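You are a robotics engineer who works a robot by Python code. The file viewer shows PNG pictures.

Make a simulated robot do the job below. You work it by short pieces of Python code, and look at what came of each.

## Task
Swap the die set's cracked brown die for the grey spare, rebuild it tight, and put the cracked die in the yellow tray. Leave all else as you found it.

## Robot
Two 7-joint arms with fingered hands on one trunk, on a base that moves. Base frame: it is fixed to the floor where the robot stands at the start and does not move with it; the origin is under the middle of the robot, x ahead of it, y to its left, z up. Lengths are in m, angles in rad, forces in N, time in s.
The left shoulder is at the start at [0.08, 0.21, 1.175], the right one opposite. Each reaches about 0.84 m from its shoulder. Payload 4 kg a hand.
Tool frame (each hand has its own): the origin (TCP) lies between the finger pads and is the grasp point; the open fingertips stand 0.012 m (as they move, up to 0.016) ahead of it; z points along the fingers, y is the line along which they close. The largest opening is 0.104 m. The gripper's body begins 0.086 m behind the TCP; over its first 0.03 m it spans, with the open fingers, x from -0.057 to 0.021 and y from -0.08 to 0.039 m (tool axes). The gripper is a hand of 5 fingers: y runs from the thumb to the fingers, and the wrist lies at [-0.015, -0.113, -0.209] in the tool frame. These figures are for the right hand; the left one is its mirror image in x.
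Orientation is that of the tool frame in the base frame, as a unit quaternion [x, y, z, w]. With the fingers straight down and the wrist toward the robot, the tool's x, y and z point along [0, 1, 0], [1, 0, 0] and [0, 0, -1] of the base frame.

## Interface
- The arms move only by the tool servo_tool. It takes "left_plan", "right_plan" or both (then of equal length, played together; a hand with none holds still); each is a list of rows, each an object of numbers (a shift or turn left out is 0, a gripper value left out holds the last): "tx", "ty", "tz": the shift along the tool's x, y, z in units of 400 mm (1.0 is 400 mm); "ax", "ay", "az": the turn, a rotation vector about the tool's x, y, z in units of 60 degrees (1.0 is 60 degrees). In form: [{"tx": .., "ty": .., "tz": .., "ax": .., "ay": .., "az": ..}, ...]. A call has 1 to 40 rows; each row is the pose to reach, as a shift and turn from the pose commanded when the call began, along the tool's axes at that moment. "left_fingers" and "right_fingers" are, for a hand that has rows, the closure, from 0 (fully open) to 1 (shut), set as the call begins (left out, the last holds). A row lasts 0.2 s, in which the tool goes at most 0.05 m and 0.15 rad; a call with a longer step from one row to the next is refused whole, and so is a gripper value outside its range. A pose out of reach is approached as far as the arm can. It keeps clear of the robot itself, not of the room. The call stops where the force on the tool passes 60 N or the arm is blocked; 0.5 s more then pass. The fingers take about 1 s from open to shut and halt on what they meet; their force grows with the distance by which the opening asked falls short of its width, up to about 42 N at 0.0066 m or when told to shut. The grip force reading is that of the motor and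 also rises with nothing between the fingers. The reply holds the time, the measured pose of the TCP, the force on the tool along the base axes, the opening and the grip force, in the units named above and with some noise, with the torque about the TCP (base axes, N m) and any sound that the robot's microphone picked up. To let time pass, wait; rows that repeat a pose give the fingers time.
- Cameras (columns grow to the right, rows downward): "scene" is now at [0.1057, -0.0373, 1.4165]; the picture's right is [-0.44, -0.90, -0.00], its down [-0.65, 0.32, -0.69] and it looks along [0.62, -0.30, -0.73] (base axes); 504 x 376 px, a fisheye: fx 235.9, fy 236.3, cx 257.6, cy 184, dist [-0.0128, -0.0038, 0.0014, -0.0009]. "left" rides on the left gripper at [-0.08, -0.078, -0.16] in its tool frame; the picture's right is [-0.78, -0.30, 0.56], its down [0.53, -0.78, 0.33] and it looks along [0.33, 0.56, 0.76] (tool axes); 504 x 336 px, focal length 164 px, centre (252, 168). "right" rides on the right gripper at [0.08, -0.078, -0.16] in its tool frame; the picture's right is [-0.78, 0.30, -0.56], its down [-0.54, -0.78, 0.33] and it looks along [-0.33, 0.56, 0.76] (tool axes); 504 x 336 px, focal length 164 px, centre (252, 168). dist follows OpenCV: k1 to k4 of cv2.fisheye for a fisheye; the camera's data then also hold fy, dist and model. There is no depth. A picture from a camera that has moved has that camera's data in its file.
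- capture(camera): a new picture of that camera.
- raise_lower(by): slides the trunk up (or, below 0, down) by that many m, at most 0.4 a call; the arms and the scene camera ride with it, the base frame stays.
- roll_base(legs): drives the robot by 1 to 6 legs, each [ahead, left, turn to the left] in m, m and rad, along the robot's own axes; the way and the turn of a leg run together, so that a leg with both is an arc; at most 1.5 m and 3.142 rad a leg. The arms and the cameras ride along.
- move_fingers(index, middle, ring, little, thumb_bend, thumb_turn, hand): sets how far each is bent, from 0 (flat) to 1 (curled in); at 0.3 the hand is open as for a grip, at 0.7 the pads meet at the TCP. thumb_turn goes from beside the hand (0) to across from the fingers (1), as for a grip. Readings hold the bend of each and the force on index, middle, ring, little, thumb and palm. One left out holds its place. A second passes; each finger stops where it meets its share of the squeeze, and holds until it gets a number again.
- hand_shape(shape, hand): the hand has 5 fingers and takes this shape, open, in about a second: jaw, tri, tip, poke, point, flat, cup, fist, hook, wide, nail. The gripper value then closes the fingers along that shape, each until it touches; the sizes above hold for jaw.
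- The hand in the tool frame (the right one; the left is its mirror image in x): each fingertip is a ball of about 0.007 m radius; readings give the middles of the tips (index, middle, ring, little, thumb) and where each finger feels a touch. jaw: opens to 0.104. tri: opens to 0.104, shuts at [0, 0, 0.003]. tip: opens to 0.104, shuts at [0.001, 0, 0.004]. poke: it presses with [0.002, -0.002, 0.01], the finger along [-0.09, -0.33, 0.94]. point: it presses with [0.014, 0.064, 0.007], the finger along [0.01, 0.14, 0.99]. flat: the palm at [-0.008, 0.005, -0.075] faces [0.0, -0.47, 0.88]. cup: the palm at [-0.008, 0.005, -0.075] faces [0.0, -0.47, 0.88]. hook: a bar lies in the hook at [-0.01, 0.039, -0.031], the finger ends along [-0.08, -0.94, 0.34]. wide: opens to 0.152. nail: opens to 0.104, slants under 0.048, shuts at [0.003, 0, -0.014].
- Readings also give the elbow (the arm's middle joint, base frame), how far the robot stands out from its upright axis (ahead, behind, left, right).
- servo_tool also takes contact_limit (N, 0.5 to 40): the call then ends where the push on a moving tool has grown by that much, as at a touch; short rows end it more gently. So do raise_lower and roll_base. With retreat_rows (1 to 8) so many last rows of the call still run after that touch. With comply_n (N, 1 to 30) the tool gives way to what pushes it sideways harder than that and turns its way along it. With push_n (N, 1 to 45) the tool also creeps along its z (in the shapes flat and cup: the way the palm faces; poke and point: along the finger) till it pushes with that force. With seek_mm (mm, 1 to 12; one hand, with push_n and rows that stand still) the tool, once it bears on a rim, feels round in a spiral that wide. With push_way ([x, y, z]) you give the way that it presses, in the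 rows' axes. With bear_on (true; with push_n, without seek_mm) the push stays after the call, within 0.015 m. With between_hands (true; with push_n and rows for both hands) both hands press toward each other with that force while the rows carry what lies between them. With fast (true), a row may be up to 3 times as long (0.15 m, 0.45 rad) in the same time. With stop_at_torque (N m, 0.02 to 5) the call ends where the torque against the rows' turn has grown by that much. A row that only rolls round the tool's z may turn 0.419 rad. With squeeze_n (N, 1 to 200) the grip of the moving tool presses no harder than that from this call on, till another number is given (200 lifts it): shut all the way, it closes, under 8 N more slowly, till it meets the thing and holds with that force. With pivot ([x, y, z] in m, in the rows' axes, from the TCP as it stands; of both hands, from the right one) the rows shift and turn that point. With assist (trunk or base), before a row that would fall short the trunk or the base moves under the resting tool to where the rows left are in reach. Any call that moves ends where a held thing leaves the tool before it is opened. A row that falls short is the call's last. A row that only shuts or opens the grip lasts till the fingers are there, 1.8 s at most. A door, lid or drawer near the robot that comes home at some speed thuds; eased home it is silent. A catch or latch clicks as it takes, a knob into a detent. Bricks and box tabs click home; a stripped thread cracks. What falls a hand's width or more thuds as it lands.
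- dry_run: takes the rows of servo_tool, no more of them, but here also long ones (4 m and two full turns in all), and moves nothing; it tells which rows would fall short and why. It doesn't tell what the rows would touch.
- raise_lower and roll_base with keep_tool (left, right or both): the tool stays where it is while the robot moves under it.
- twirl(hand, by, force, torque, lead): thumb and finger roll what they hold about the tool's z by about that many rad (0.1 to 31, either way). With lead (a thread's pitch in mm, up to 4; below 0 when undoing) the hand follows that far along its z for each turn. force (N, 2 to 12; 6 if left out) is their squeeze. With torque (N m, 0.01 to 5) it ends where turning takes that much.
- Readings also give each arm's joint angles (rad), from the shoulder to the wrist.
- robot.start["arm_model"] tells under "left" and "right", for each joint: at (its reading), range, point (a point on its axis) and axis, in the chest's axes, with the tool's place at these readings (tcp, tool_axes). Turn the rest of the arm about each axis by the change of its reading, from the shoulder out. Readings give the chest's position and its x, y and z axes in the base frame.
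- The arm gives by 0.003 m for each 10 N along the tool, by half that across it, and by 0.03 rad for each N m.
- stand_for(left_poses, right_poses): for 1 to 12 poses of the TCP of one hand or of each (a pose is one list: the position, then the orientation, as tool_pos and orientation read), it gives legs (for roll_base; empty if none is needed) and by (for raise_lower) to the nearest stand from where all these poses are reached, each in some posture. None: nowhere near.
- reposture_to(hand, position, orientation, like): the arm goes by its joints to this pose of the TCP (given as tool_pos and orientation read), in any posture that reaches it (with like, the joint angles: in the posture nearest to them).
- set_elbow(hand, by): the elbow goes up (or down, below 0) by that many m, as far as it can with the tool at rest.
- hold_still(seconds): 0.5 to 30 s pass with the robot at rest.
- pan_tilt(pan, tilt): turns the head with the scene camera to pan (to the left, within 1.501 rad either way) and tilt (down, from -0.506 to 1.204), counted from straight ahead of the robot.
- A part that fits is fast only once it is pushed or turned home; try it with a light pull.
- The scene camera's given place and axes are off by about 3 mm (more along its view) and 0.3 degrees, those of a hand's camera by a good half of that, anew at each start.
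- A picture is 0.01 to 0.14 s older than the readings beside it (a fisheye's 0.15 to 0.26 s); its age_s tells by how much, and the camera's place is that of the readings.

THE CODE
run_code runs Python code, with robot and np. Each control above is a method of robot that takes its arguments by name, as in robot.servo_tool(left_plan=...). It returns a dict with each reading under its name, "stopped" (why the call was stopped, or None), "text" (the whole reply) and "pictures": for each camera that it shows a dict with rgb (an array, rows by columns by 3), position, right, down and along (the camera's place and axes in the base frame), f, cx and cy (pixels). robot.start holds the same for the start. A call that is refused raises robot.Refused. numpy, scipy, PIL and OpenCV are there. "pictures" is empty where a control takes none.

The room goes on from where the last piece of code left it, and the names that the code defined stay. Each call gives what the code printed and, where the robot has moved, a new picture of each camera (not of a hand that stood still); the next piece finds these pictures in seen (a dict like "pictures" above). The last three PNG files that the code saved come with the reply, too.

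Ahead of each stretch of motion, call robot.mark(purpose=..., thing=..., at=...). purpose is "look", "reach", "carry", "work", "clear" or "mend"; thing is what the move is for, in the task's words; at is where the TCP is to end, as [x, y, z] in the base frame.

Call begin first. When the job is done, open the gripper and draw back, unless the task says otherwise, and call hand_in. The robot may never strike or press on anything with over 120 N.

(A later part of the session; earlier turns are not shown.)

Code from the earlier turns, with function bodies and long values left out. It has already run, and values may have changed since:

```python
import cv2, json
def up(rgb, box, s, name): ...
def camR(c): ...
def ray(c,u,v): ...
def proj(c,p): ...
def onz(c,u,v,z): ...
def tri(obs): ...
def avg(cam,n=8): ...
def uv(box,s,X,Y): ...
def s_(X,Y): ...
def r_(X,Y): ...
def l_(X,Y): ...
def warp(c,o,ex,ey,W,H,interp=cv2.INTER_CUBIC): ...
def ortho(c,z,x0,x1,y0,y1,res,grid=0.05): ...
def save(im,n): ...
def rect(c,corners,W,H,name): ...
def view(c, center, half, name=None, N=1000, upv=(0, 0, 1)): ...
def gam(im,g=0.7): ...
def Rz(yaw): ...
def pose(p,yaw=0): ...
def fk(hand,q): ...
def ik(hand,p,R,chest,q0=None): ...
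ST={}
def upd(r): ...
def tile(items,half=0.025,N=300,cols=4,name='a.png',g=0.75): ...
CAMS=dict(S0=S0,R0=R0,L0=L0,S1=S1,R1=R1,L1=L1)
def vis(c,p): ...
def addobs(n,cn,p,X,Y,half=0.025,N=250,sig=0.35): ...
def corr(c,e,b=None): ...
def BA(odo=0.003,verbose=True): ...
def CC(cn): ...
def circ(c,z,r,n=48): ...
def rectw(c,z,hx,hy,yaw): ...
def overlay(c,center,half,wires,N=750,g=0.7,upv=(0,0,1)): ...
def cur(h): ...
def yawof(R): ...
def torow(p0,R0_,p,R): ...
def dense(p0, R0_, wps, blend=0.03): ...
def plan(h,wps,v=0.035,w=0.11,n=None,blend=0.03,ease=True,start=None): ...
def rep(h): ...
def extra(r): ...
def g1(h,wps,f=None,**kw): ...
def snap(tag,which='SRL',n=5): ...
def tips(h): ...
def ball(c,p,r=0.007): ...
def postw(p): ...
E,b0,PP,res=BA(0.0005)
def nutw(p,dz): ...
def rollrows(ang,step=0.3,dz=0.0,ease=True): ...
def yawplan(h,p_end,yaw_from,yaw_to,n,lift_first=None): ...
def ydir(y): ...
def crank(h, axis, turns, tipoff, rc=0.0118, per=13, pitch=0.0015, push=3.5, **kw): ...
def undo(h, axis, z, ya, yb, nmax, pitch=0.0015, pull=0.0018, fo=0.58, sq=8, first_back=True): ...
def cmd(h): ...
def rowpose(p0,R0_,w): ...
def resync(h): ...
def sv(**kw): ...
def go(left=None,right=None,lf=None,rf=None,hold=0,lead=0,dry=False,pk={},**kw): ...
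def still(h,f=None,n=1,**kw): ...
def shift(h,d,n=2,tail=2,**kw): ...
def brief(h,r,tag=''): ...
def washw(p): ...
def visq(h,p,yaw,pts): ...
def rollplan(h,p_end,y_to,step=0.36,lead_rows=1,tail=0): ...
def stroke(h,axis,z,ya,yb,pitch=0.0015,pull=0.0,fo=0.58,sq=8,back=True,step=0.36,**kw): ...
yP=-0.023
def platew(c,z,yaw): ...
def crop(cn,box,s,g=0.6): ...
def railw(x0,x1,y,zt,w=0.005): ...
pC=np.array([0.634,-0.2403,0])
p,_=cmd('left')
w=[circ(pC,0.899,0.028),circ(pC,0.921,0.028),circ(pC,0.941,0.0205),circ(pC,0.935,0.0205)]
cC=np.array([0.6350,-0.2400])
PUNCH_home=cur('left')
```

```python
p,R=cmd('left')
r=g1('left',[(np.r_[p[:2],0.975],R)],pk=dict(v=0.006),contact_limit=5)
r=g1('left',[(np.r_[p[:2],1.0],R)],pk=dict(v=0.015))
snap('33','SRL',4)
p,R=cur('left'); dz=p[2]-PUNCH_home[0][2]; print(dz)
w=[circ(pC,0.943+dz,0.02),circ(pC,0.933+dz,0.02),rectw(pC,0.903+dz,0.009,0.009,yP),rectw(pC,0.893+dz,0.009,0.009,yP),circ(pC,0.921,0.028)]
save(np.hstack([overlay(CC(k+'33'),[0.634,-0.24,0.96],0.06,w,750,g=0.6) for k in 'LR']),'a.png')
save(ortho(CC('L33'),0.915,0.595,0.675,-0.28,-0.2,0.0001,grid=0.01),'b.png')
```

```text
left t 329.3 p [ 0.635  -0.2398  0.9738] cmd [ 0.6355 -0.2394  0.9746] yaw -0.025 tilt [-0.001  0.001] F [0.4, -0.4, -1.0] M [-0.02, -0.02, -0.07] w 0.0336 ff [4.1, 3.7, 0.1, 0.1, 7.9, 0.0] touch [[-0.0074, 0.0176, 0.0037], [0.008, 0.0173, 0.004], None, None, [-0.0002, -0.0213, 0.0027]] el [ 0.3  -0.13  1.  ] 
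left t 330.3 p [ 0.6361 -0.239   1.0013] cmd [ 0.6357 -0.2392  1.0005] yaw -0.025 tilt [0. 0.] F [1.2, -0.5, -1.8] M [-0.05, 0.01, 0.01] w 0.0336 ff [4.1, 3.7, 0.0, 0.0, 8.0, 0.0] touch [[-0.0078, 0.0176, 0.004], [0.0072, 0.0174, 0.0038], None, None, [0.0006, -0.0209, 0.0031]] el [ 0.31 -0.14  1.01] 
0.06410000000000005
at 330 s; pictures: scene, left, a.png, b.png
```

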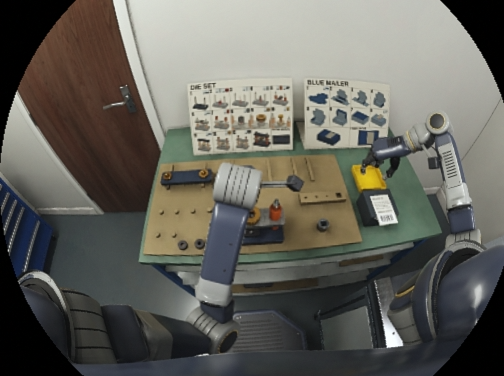

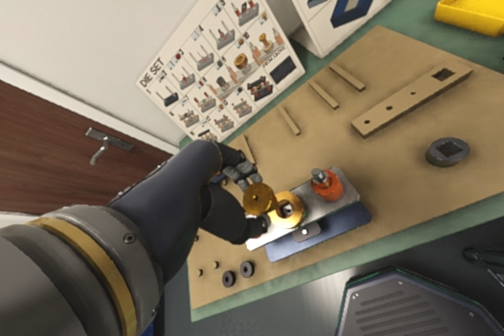

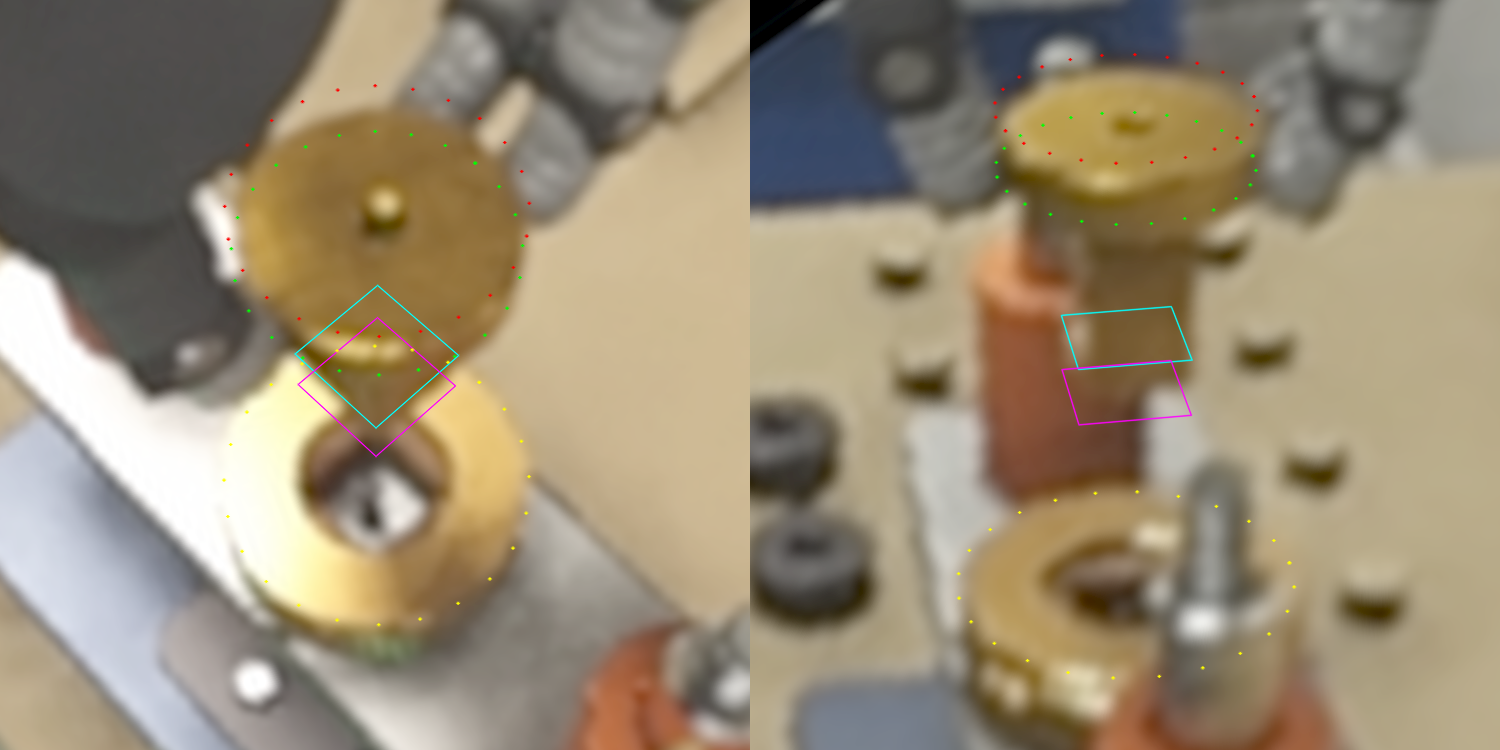

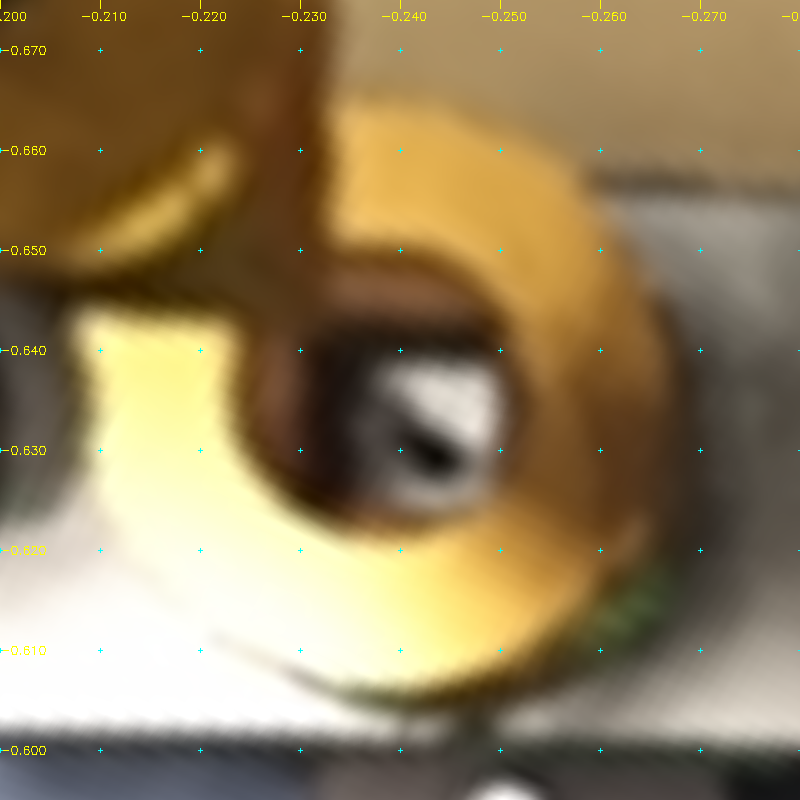

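```python
save(np.hstack([crop('L'+t,(215,160,300,240),6) for t in('31','32','33')]),'a.png')
def blob(c,p,half,dark=True,N=81,it=3):
    p=np.array(p,float)
    for _ in range(it):
        res=2*half/(N-1); im=warp(c,[p[0]+half,p[1]+half,p[2]],[0,-res,0],[-res,0,0],N,N,cv2.INTER_LINEAR).astype(float).mean(2)
        jj,ii=np.meshgrid(np.arange(N),np.arange(N)); rr=np.hypot(jj-N//2,ii-N//2)/(N//2)
        bg=np.median(im[(rr>0.8)&(rr<1)]); d=(bg-im) if dark else (im-bg); d[rr>1]=0
        w=np.clip(d-0.4*d.max(),0,0.3*d.max()); p=p+[-res*((w*ii).sum()/w.sum()-N//2),-res*((w*jj).sum()/w.sum()-N//2),0]
    return p,d.max()
LM=dict(h1=(0.008,True),h2=(0.008,True),hsq=(0.016,True),spare=(0.016,True),pinF=(0.009,False))
for t in ('21','22','23','24','25','26','27','30','31','32','33'):
    c=CC('L'+t); out=[]
    for n,(hf,dk) in LM.items():
        q,a=blob(c,PP[n],hf,dk); out.append('%s %5.1f %5.1f'%(n,*(q-PP[n])[:2]*1000))
    print(t,np.round(c['position'],4),' | '.join(out))
```

```text
21 [ 0.5524 -0.3201  1.1657] h1  -1.2   0.6 | h2  -1.0   0.9 | hsq  -1.7   1.0 | spare  -1.7   0.8 | pinF  -1.1   1.0
22 [ 0.5548 -0.3198  1.1194] h1  -0.3   0.7 | h2  -0.1   0.6 | hsq  -0.6   0.8 | spare  -0.5   0.4 | pinF   0.3   0.9
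23 [ 0.5537 -0.3204  1.1237] h1   0.1  -1.1 | h2   0.4  -1.2 | hsq  -0.3  -1.0 | spare  -0.5  -1.0 | pinF   0.2  -0.4
24 [ 0.5543 -0.3197  1.1363] h1  -0.7  -0.4 | h2  -0.5  -0.2 | hsq  -0.9  -0.1 | spare  -0.8  -0.5 | pinF  -0.4  -0.5
25 [ 0.5547 -0.32    1.1082] h1   0.0  -0.2 | h2   0.1   0.3 | hsq  -0.3   0.5 | spare  -0.2  -0.1 | pinF  -0.0  -0.1
26 [ 0.5538 -0.3198  1.1229] h1  -0.5   0.9 | h2  -0.4   1.0 | hsq  -1.1   1.3 | spare  -0.8   1.0 | pinF   0.1   0.8
27 [ 0.5529 -0.3181  1.1629] h1  -0.3   0.5 | h2  -0.2   0.3 | hsq  -0.9   0.3 | spare  -1.0   0.6 | pinF  -0.1   1.1
30 [ 0.5541 -0.3167  1.1313] h1   0.7   1.7 | h2   0.9   1.5 | hsq   0.6   1.8 | spare   0.8   1.4 | pinF   1.0   1.5
31 [ 0.5534 -0.317   1.1011] h1  -1.5   0.2 | h2  -1.2   0.1 | hsq  -2.1   0.6 | spare  -1.7   0.4 | pinF  -0.6   0.1
32 [ 0.5533 -0.317   1.1206] h1  -1.2   1.0 | h2  -1.0   1.4 | hsq  -1.3   1.7 | spare  -1.1   1.1 | pinF  -0.7   0.8
33 [ 0.5547 -0.3173  1.1625] h1  -1.0   1.6 | h2  -0.8   1.3 | hsq  -1.5   1.9 | spare  -1.0   1.5 | pinF  -0.2   1.0
at 330 s; pictures: a.png
```

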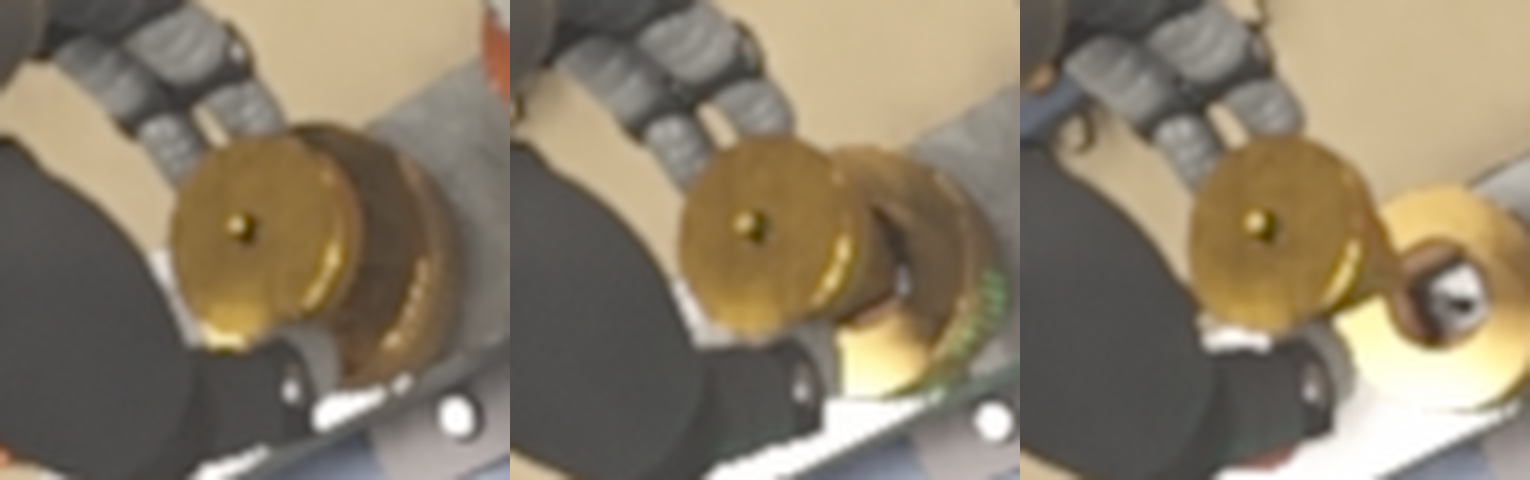

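```python
SNAPST={}
_snap0=snap
def snap(tag,which='SRL',n=4):
    _snap0(tag,which,n); SNAPST[tag]=dict(ST)
spotU=np.array([0.668,-0.045])
robot.mark(purpose='carry',thing='punch',at=[0.668,-0.045,0.86])
p,R=cmd('left')
r=g1('left',[(p+[0,0,0.06],R),(np.r_[spotU,1.06],R),(np.r_[spotU,0.872],R)],pk=dict(blend=[0.015,0.06],v=0.03))
snap('34','RL')
r=g1('left',[(np.r_[spotU,0.85],R)],pk=dict(v=0.0025,ease=False),contact_limit=2.5)
r=still('left',n=3)
snap('35','RL')
save(np.hstack([overlay(CC(k+'35'),np.r_[spotU,0.845],0.05,[rectw(cur('left')[0],0.8145,0.009,0.009,yP)],600,g=0.6) for k in 'LR']),'a.png')
```

```text
left t 334.3 p [ 0.6675 -0.0472  0.8731] cmd [ 0.6679 -0.0452  0.8722] yaw -0.025 tilt [-0.001  0.001] F [1.0, -0.5, -2.4] M [0.01, 0.01, -0.01] w 0.0335 ff [4.2, 5.5, 0.0, 0.0, 8.3, 0.0] touch [[-0.0073, 0.0183, 0.0038], [0.0056, 0.0172, 0.0037], None, None, [0.0014, -0.0202, 0.0028]] el [ 0.27 -0.04  0.98] 
left t 336.4 p [ 0.6684 -0.0449  0.8511] cmd [ 0.6681 -0.045   0.8504] yaw -0.025 tilt [-0.001  0.001] F [-0.9, 1.1, -0.4] M [-0.02, 0.02, 0.01] w 0.0331 ff [4.2, 4.9, 0.0, 0.0, 8.3, 0.0] touch [[-0.007, 0.0182, 0.005], [0.0058, 0.016, 0.0032], None, None, [0.0, -0.021, 0.0029]] el [ 0.26 -0.03  0.98] 
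left t 337.1 p [ 0.6682 -0.045   0.8512] cmd [ 0.6682 -0.045   0.8506] yaw -0.025 tilt [-0.001  0.001] F [-0.37, 0.22, -0.29] M [0.02, -0.03, -0.02] w 0.033 ff [4.3, 4.9, 0.0, 0.0, 8.2, 0.0] touch [[-0.0069, 0.0185, 0.0034], [0.0075, 0.0173, 0.0043], None, None, [0.0003, -0.0219, 0.003]] el [ 0.26 -0.03  0.98]
at 337 s; pictures: scene, left, a.png
```

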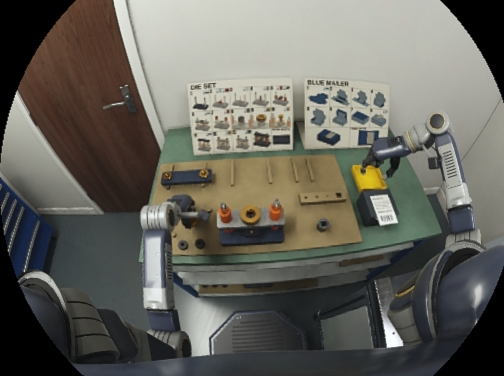

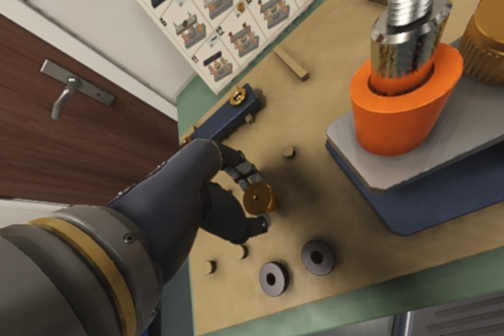

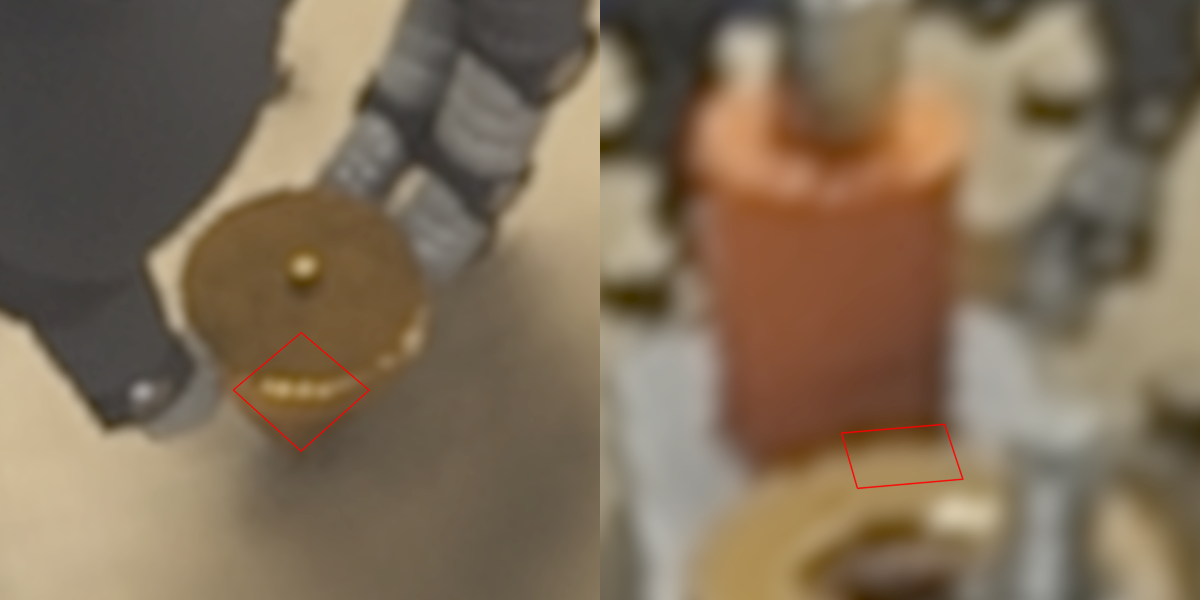

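```python
r=shift('left',[0,0,-0.0008],n=1,tail=2)
PUNCH_park=cmd('left')
robot.mark(purpose='clear',thing='punch',at=[0.668,-0.045,0.9])
r=still('left',f=0.36)
snap('36','L')
robot.mark(purpose='reach',thing='brass ring over the die',at=[0.635,-0.24,0.916])
p,R=cmd('left')
r=g1('left',[(p+[0,0,0.18],R),(np.r_[cC,1.04],R),(np.r_[cC,0.945],R)],pk=dict(blend=[0.05,0.03]),f=0.3)
snap('37','SRL')
w=[circ(pC,0.899,0.028),circ(pC,0.921,0.028),circ(pC,0.921,0.014)]
save(np.hstack([overlay(CC(k+'37'),[0.634,-0.24,0.92],0.05,w,750,g=0.7) for k in 'LR']),'a.png')
save(np.hstack([overlay(CC('R37'),[0.634,-0.24,0.98],0.11,[],750,g=0.5),overlay(CC('S37'),[0.634,-0.24,0.98],0.13,[],750,g=0.5)]),'b.png')
save(np.hstack([crop('L'+t,(215,160,300,240),6) for t in('35','36')]),'c.png')
```

```text
shift t 337.9 p [ 0.6682 -0.0446  0.8509] cmd [ 0.6682 -0.0449  0.8501] yaw -0.025 tilt [0. 0.] F [-0.41, 0.16, 0.05] M [-0.02, 0.01, -0.02] w 0.033 ff [4.4, 4.9, 0.1, 0.0, 8.5, 0.0] touch [[-0.0073, 0.0185, 0.0041], [0.0071, 0.0179, 0.0042], None, None, [0.0, -0.021, 0.0026]] el [ 0.26 -0.03  0.98] 
left t 339.5 p [ 0.6684 -0.0434  0.8494] cmd [ 0.6682 -0.0444  0.8499] yaw -0.025 tilt [-0.001  0.001] F [0.09, 0.16, 0.69] M [0.0, 0.03, 0.01] w 0.0675 ff [0.0, 0.1, 0.0, 0.0, 0.0, 0.1] touch None el [ 0.26 -0.03  0.98] 
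left t 343.3 p [ 0.6363 -0.2411  0.9419] cmd [ 0.6354 -0.2403  0.9441] yaw -0.025 tilt [-0.001  0.001] F [0.0, -1.4, -0.1] M [-0.02, 0.02, -0.01] w 0.0731 ff [0.1, 0.0, 0.0, 0.1, 0.1, 0.0] touch None el [ 0.29 -0.11  1.  ]
at 343 s; pictures: scene, left, a.png, b.png, c.png
```

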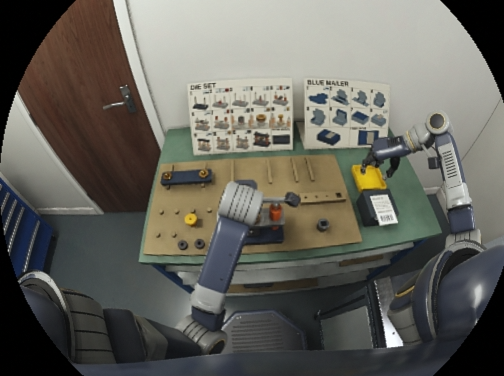

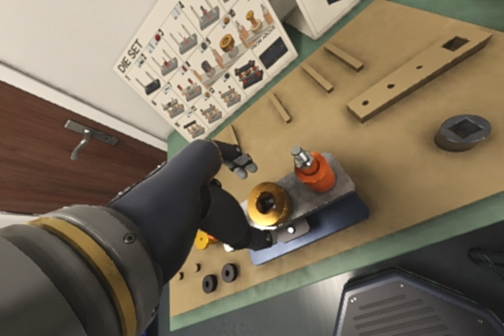

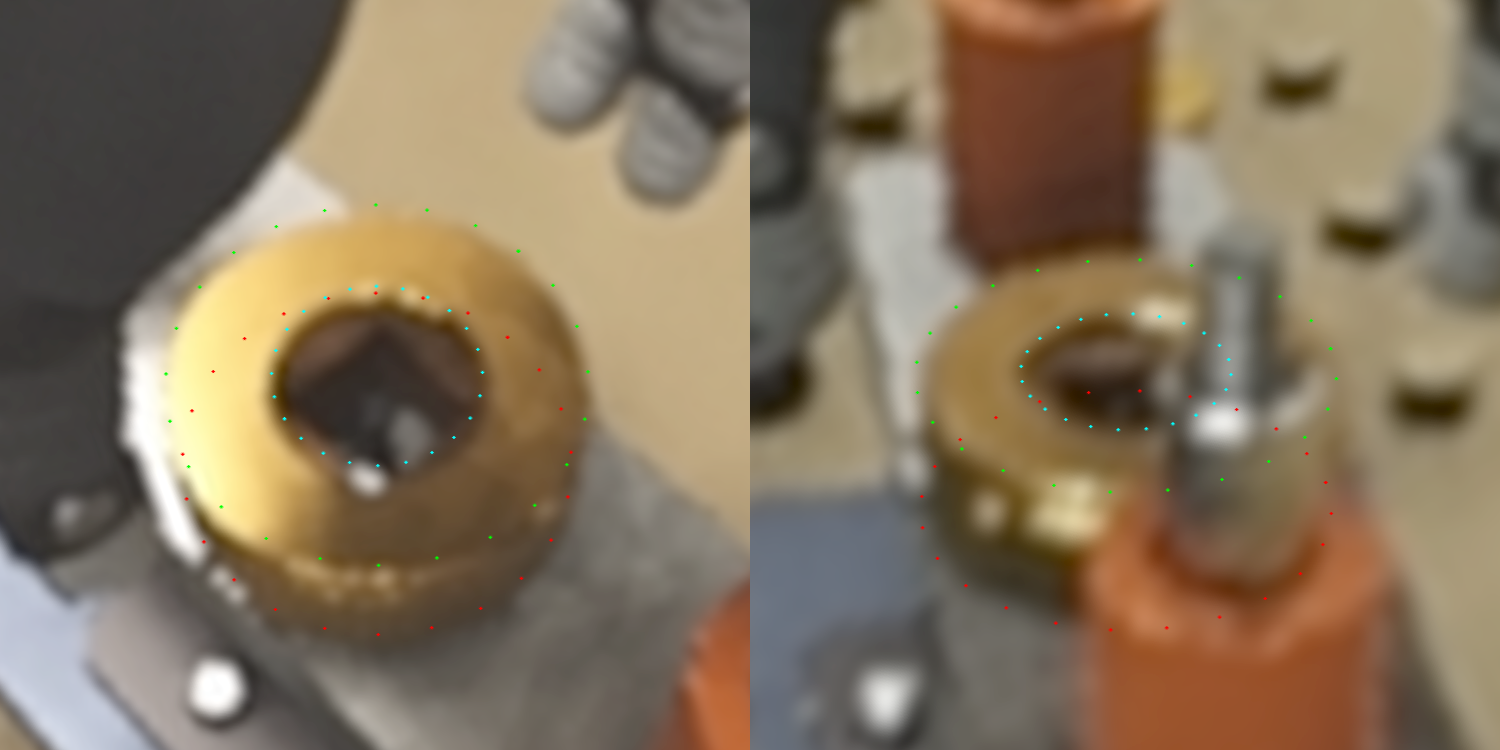

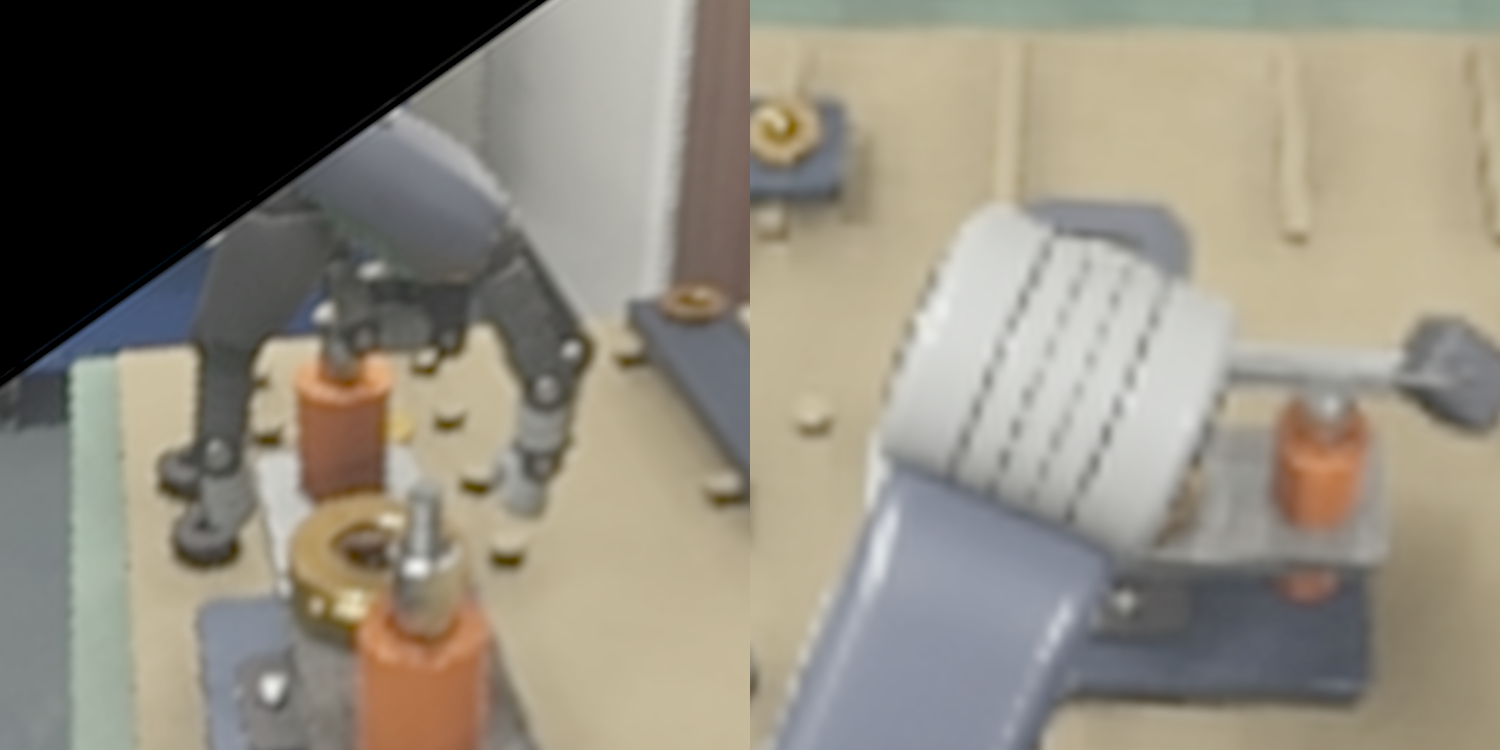

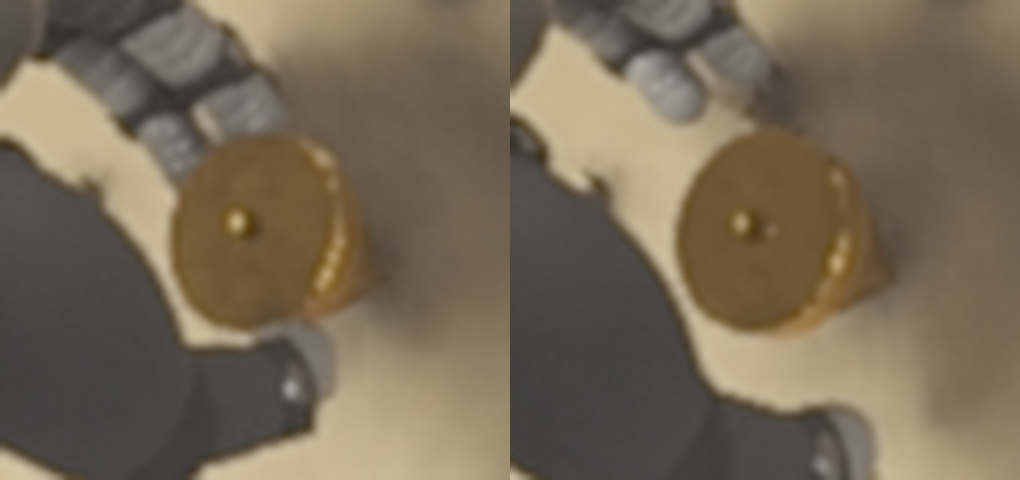

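```python
cC=np.array([0.6350,-0.2403])
r=g1('left',[(np.r_[cC,0.9185],-0.88)],f=0.345,contact_limit=5)
snap('38','SRL')
save(np.hstack([overlay(CC('R38'),[0.634,-0.24,0.95],0.09,[],750,g=0.5),overlay(CC('L38'),[0.634,-0.24,0.93],0.08,[],750,g=0.5)]),'a.png')
```

```text
left t 346.0 p [ 0.6348 -0.2408  0.9189] cmd [ 0.6349 -0.2404  0.9186] yaw -0.881 tilt [ 0.001 -0.004] F [0.3, 0.8, 0.2] M [0.01, 0.05, 0.01] w 0.0683 ff [0.1, 0.0, 0.1, 0.0, 0.1, 0.0] touch None el [ 0.31 -0.09  0.99]
at 346 s; pictures: scene, left, a.png
```

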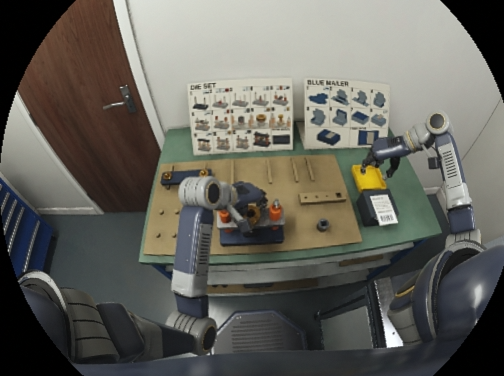

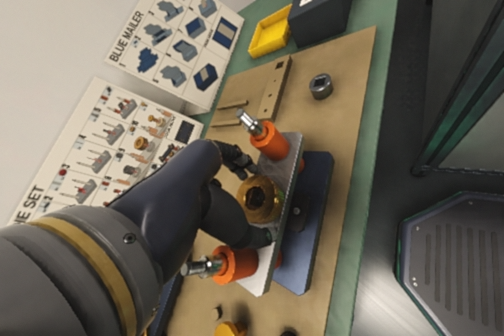

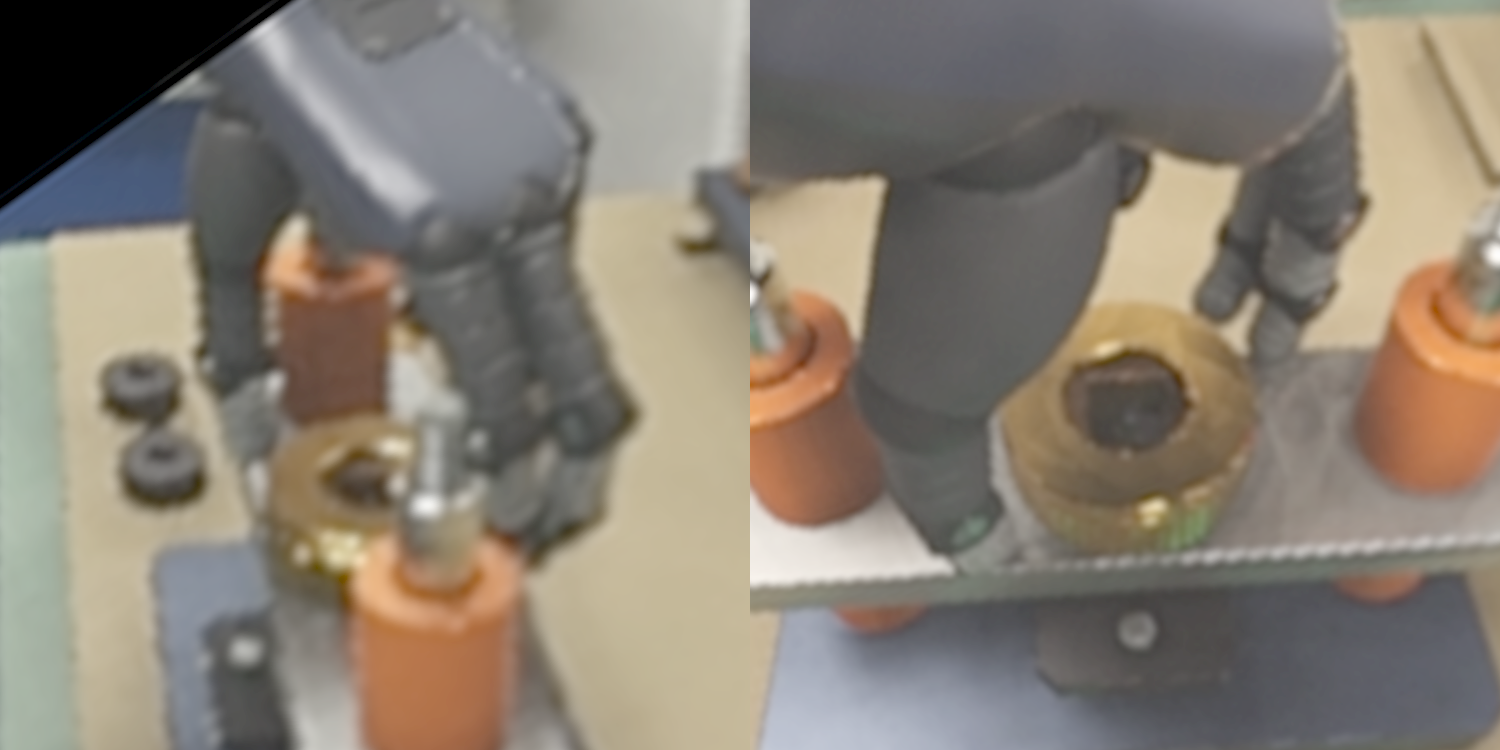

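```python
robot.mark(purpose='work',thing='brass ring: undo',at=[0.635,-0.2403,0.923])
r=still('left',f=1.0,n=2,squeeze_n=16); print(ST['left_fingertips'])
r=sv(left_plan=rollplan('left',np.r_[cC,0.9185],-0.6,step=0.07,lead_rows=0),stop_at_torque=0.8); brief('left',r,'break')
if not r['stopped']:
    r=sv(left_plan=rollplan('left',np.r_[cC,0.919],0.8,step=0.16,lead_rows=0,tail=2),stop_at_torque=0.4); brief('left',r,'turn')
    r=shift('left',[0,0,0.0025])
snap('39','SRL')
save(np.hstack([overlay(CC('R39'),[0.634,-0.24,0.95],0.09,[],750,g=0.5),overlay(CC('L39'),[0.634,-0.24,0.93],0.08,[],750,g=0.5)]),'a.png')
```

```text
left t 347.7 p [ 0.6353 -0.2411  0.9187] cmd [ 0.635  -0.2406  0.9186] yaw -0.881 tilt [ 0.003 -0.001] F [0.64, -0.68, 0.05] M [0.0, 0.0, -0.03] w 0.0493 ff [7.5, 8.6, 0.0, 0.0, 14.3, 0.1] touch [[-0.0078, 0.0285, 0.0034], [0.0083, 0.0286, 0.0037], None, None, [0.0001, -0.0278, 0.0027]] el [ 0.31 -0.09  0.99] 
[[-0.01, 0.0319, 0.0038], [0.0085, 0.0319, 0.0041], [0.0248, -0.0084, -0.0616], [0.036, -0.0079, -0.0684], [0.0007, -0.033, 0.002]]
break t 349.1 p [ 0.6341 -0.2404  0.9186] cmd [ 0.6347 -0.2403  0.9185] yaw -0.599 tilt [0.001 0.003] F [0.4, -1.0, 0.9] M [0.03, 0.0, -0.02] w 0.0488 ff [7.3, 7.5, 0.0, 0.0, 15.1, 0.0] touch [[-0.0086, 0.0285, 0.0041], [0.0086, 0.0281, 0.0041], None, None, [0.0005, -0.028, 0.0031]] el [ 0.3  -0.08  0.99] 
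turn t 351.7 p [ 0.6343 -0.2404  0.9191] cmd [ 0.6348 -0.2403  0.919 ] yaw 0.798 tilt [-0.002 -0.004] F [-0.42, -0.49, -0.21] M [-0.02, -0.01, -0.01] w 0.0484 ff [8.0, 8.0, 0.0, 0.0, 15.8, 0.0] touch [[-0.0086, 0.0281, 0.0037], [0.0068, 0.027, 0.0043], None, None, [-0.0009, -0.028, 0.0031]] el [ 0.3  -0.17  1.02] 
shift t 352.6 p [ 0.6339 -0.2408  0.9185] cmd [ 0.6347 -0.2404  0.9213] yaw 0.796 tilt [-0.003 -0.003] F [0.66, -1.04, -4.32] M [-0.04, 0.05, -0.03] w 0.0482 ff [8.1, 7.6, 0.0, 0.0, 15.1, 0.0] touch [[-0.0081, 0.0273, 0.0039], [0.0068, 0.0268, 0.0037], None, None, [-0.0012, -0.0283, 0.003]] el [ 0.3  -0.17  1.02]
at 353 s; pictures: scene, left, a.png
```

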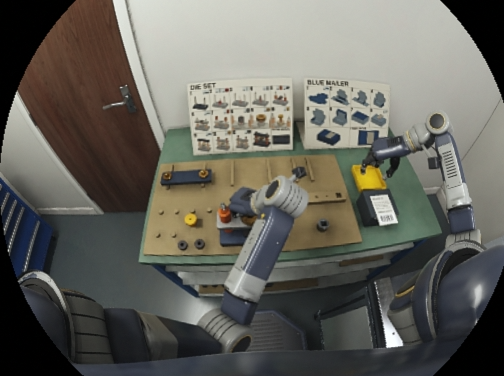

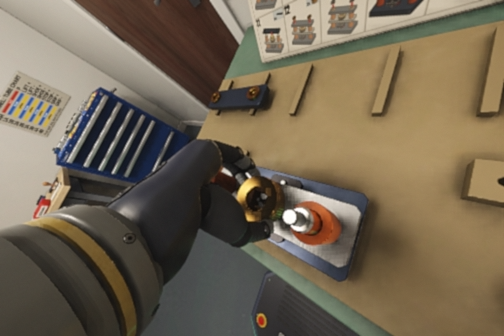

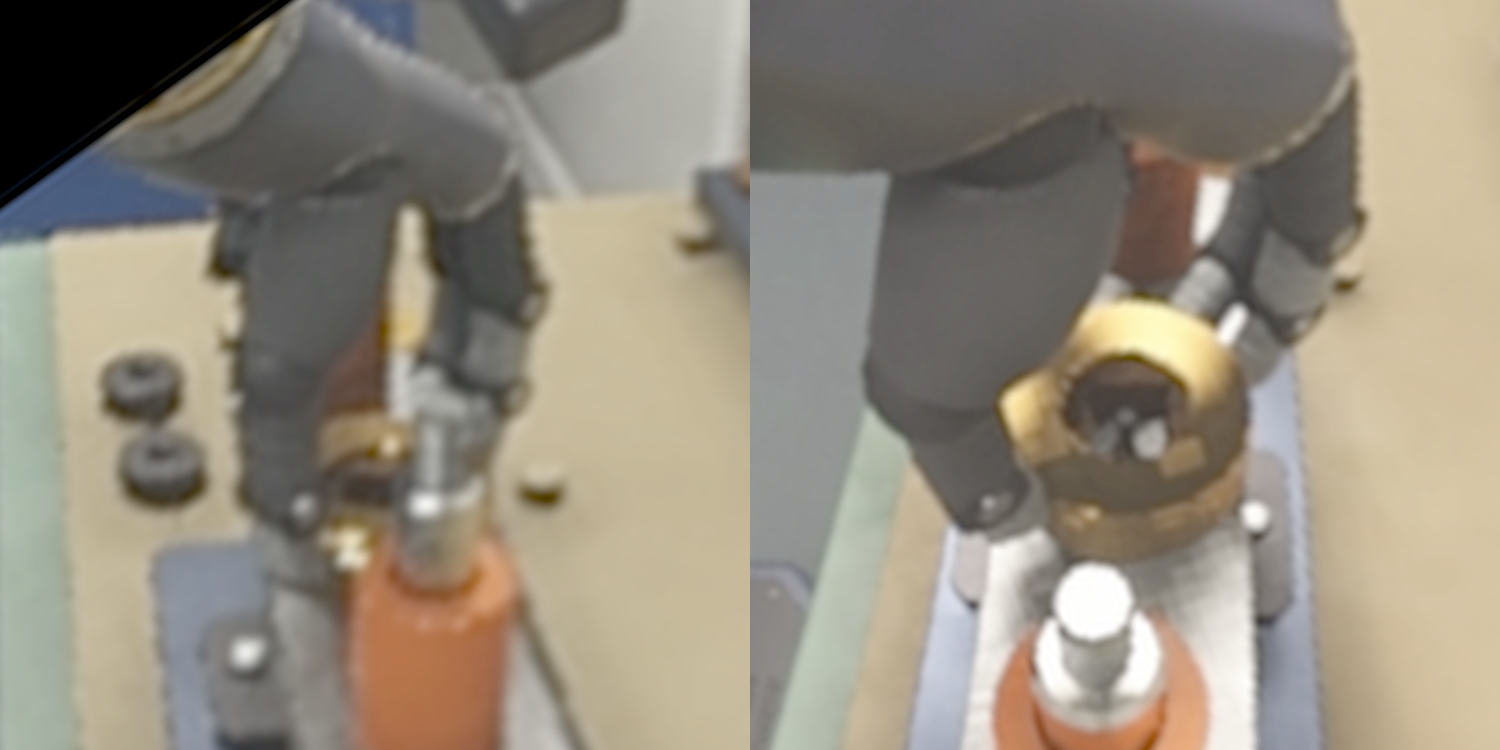

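```python
r=shift('left',[0,0,0.002])
snap('40','RL')
print(CAMS['L38']['position'],CAMS['L39']['position'],CAMS['L40']['position'])
save(np.hstack([crop('L'+t,(215,160,300,240),6) for t in('38','39','40')]),'a.png')
```

```text
shift t 353.5 p [ 0.6341 -0.2408  0.919 ] cmd [ 0.6346 -0.2404  0.9231] yaw 0.796 tilt [-0.003 -0.003] F [-0.58, -0.22, -7.83] M [-0.04, 0.05, -0.08] w 0.0481 ff [7.8, 7.4, 0.0, 0.1, 15.2, 0.0] touch [[-0.0082, 0.0272, 0.0046], [0.0067, 0.0272, 0.0046], None, None, [-0.0013, -0.0281, 0.0028]] el [ 0.3  -0.17  1.02] 
[ 0.5225 -0.2306  1.0793] [ 0.638  -0.3509  1.0805] [ 0.6382 -0.3509  1.0807]
at 354 s; pictures: scene, a.png
```

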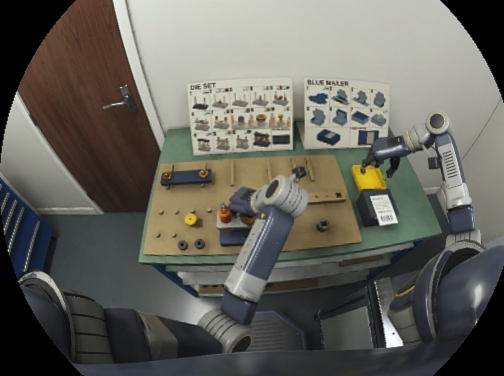

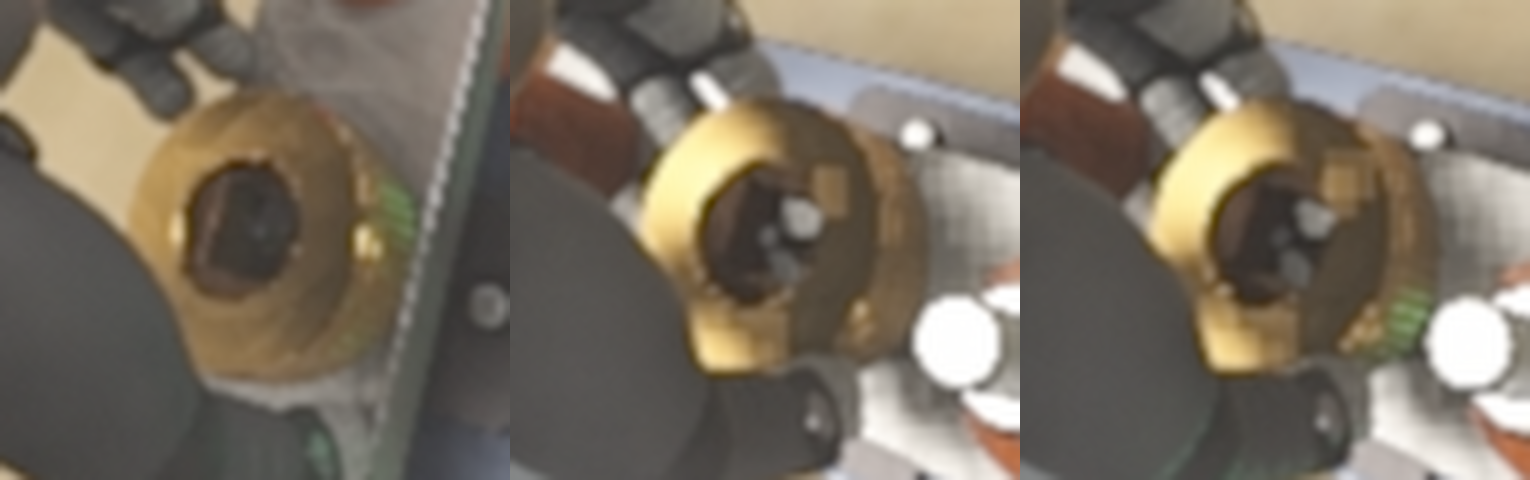

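```python
zg=0.919; totR=1.68; free=False
def ringstroke(zg,pull):
    r=sv(left_plan=rollplan('left',np.r_[cC,zg],-0.9,step=0.3),left_fingers=0.35)
    if r['stopped']: brief('left',r,'back'); return r
    r=sv(left_plan=rollplan('left',np.r_[cC,zg+0.0005+pull],0.82,step=0.3,tail=2),left_fingers=1.0,squeeze_n=12); brief('left',r,'turn')
    return r
for i in range(6):
    r=ringstroke(zg,0.0035); zg+=0.0005; totR+=1.72
    if r['stopped']: break
    if r['left_mean force'][2]>-3.2:
        r=shift('left',[0,0,0.0025])
        if r['left_mean force'][2]>-3.5: free=True; break
print(free,totR,zg)
snap('41','RL')
w=[circ(pC,0.899,0.028),circ(pC,0.921,0.028),circ(pC,0.921,0.014)]
save(np.hstack([overlay(CC(k),[0.634,-0.24,0.92],0.05,w,500,g=0.7) for k in ('L41','R40','R41')]),'a.png')
```

```text
turn t 360.2 p [ 0.6349 -0.2406  0.92  ] cmd [ 0.635  -0.2403  0.9227] yaw 0.824 tilt [-0.001  0.003] F [0.07, 0.12, -3.49] M [0.0, 0.01, -0.03] w 0.0479 ff [5.3, 5.7, 0.0, 0.1, 11.2, 0.1] touch [[-0.008, 0.0266, 0.0038], [0.0072, 0.0271, 0.0041], None, None, [-0.0004, -0.029, 0.0031]] el [ 0.3  -0.17  1.02] 
turn t 366.3 p [ 0.6355 -0.2407  0.9215] cmd [ 0.635  -0.2404  0.9235] yaw 0.824 tilt [0.001 0.004] F [1.37, 0.08, -6.15] M [-0.01, 0.01, -0.07] w 0.0485 ff [6.6, 5.3, 0.1, 0.1, 11.1, 0.0] touch [[-0.0072, 0.0265, 0.0044], [0.0085, 0.0258, 0.004], None, None, [-0.001, -0.03, 0.0032]] el [ 0.3  -0.17  1.02] 
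turn t 373.5 p [ 0.6337 -0.24    0.9233] cmd [ 0.6349 -0.2402  0.9241] yaw 0.824 tilt [-0.001 -0.002] F [-1.09, -0.97, -4.01] M [0.01, 0.03, -0.03] w 0.0485 ff [5.1, 5.7, 0.0, 0.1, 11.7, 0.1] touch [[-0.0071, 0.0273, 0.0031], [0.0065, 0.027, 0.0031], None, None, [-0.0002, -0.0284, 0.0028]] el [ 0.3  -0.17  1.02] 
turn t 379.8 p [ 0.6343 -0.2399  0.9206] cmd [ 0.6349 -0.2402  0.9242] yaw 0.822 tilt [0.004 0.005] F [-0.62, -0.47, -5.21] M [-0.02, 0.02, -0.01] w 0.0494 ff [5.2, 5.8, 0.1, 0.1, 11.7, 0.0] touch [[-0.0079, 0.0264, 0.0041], [0.0082, 0.027, 0.0042], None, None, [-0.0007, -0.0284, 0.0033]] el [ 0.3  -0.17  1.02] 
turn t 386.8 p [ 0.6353 -0.2412  0.9238] cmd [ 0.6351 -0.2404  0.9251] yaw 0.822 tilt [ 0.002 -0.001] F [-0.66, -0.28, -6.12] M [-0.01, 0.05, -0.07] w 0.0486 ff [5.4, 5.4, 0.0, 0.0, 11.2, 0.0] touch [[-0.0065, 0.0263, 0.0038], [0.0064, 0.0263, 0.0038], None, None, [0.0005, -0.0297, 0.003]] el [ 0.31 -0.16  1.02] 
turn t 393.6 p [ 0.6333 -0.2398  0.925 ] cmd [ 0.6348 -0.2402  0.9256] yaw 0.822 tilt [-0.004  0.001] F [-0.62, 0.0, -5.01] M [0.02, 0.06, -0.04] w 0.0493 ff [6.0, 5.4, 0.1, 0.0, 11.1, 0.0] touch [[-0.0083, 0.0273, 0.0044], [0.0073, 0.0266, 0.0047], None, None, [0.0003, -0.0294, 0.0032]] el [ 0.31 -0.17  1.02] 
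False 12.000000000000002 0.9219999999999997
at 394 s; pictures: scene, left, a.png
```

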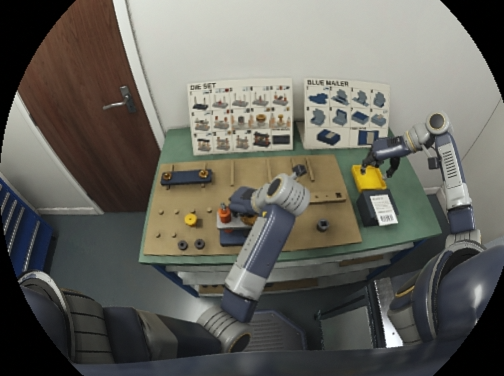

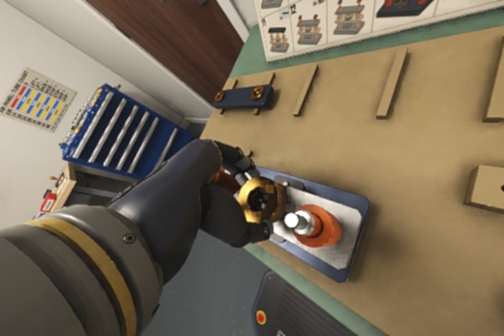

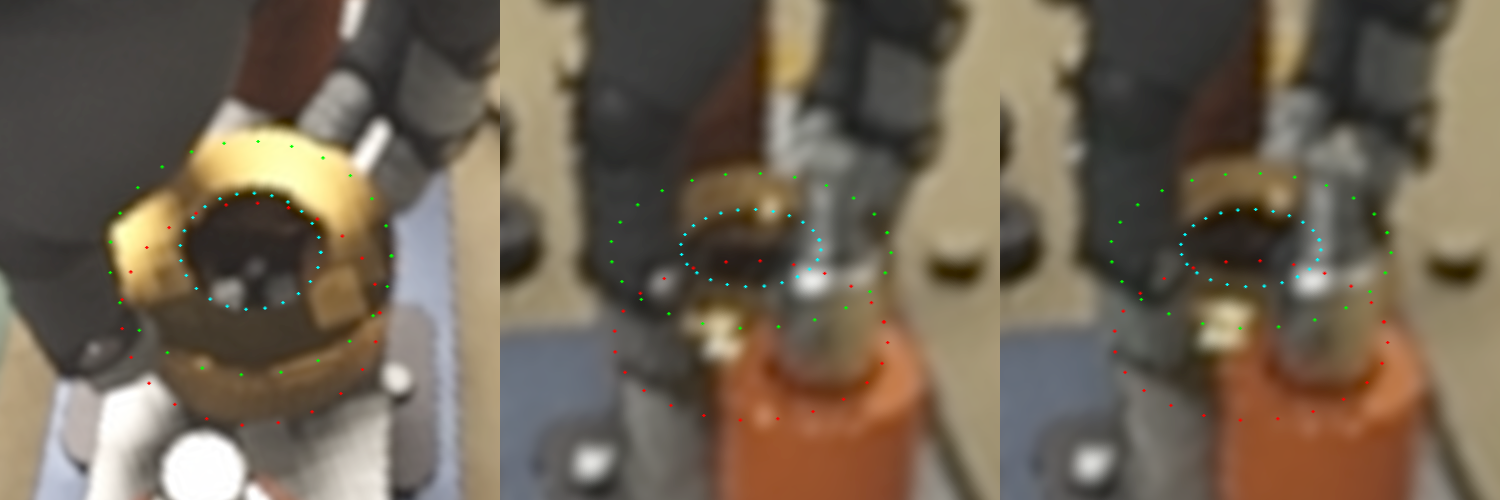

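```python
def ringstroke(zg,pull):
    r=sv(left_plan=rollplan('left',np.r_[cC,zg],-0.95,step=0.3),left_fingers=0.35)
    if r['stopped']: brief('left',r,'back'); return r
    r=sv(left_plan=rollplan('left',np.r_[cC,zg+0.0004+pull],0.85,step=0.3,tail=2),left_fingers=1.0,squeeze_n=12); brief('left',r,'turn')
    return r
for i in range(8):
    r=ringstroke(zg,0.0035); zg+=0.00043; totR+=1.8
    if r['stopped']: break
    if r['left_mean force'][2]>-3.2:
        r=shift('left',[0,0,0.0025])
        if r['left_mean force'][2]>-3.5: free=True; break
print(free,totR,zg)
snap('42','RL')
save(np.hstack([overlay(CC(k),[0.634,-0.24,0.92],0.05,w,500,g=0.7) for k in ('L42','R41','R42')]),'a.png')
```

```text
turn t 400.7 p [ 0.6339 -0.2396  0.9247] cmd [ 0.6349 -0.2402  0.9259] yaw 0.853 tilt [0. 0.] F [-0.47, 0.61, -4.78] M [0.01, 0.03, -0.03] w 0.0484 ff [5.3, 5.8, 0.0, 0.0, 11.1, 0.0] touch [[-0.0082, 0.0265, 0.0034], [0.0081, 0.0251, 0.0038], None, None, [-0.0002, -0.0286, 0.0025]] el [ 0.31 -0.17  1.02] 
turn t 408.1 p [ 0.6362 -0.2398  0.925 ] cmd [ 0.6352 -0.2403  0.9264] yaw 0.853 tilt [0.001 0.004] F [-0.21, 2.05, -5.51] M [0.05, -0.02, -0.04] w 0.0482 ff [6.2, 6.3, 0.1, 0.0, 11.2, 0.0] touch [[-0.0073, 0.0272, 0.0043], [0.0077, 0.0257, 0.0037], None, None, [-0.0002, -0.0294, 0.0031]] el [ 0.31 -0.17  1.02] 
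turn t 415.5 p [ 0.6345 -0.24    0.9241] cmd [ 0.635  -0.2403  0.9268] yaw 0.851 tilt [ 0.001 -0.003] F [-0.97, -0.54, -8.64] M [-0.03, 0.01, -0.01] w 0.0483 ff [5.4, 5.5, 0.1, 0.0, 11.5, 0.0] touch [[-0.0082, 0.0273, 0.0037], [0.007, 0.0272, 0.0042], None, None, [0.0006, -0.0278, 0.0037]] el [ 0.31 -0.16  1.02] 
turn t 423.8 p [ 0.6354 -0.2383  0.9272] cmd [ 0.6351 -0.24    0.9273] yaw 0.856 tilt [0.001 0.002] F [-1.24, -1.39, -2.12] M [-0.04, 0.04, -0.01] w 0.0486 ff [4.9, 5.4, 0.0, 0.1, 12.5, 0.1] touch [[-0.0068, 0.0266, 0.0042], [0.0084, 0.0255, 0.0042], None, None, [0.0, -0.0298, 0.0025]] el [ 0.31 -0.17  1.02] 
shift t 424.7 p [ 0.6346 -0.2404  0.9291] cmd [ 0.6349 -0.2402  0.9295] yaw 0.851 tilt [0.    0.006] F [-0.38, 0.05, -1.5] M [0.0, -0.02, 0.02] w 0.0486 ff [5.8, 6.0, 0.0, 0.0, 11.5, 0.0] touch [[-0.0075, 0.027, 0.0038], [0.0087, 0.026, 0.0042], None, None, [-0.0017, -0.0292, 0.0031]] el [ 0.31 -0.16  1.03] 
True 19.200000000000003 0.9237199999999999
at 425 s; pictures: scene, left, a.png
```

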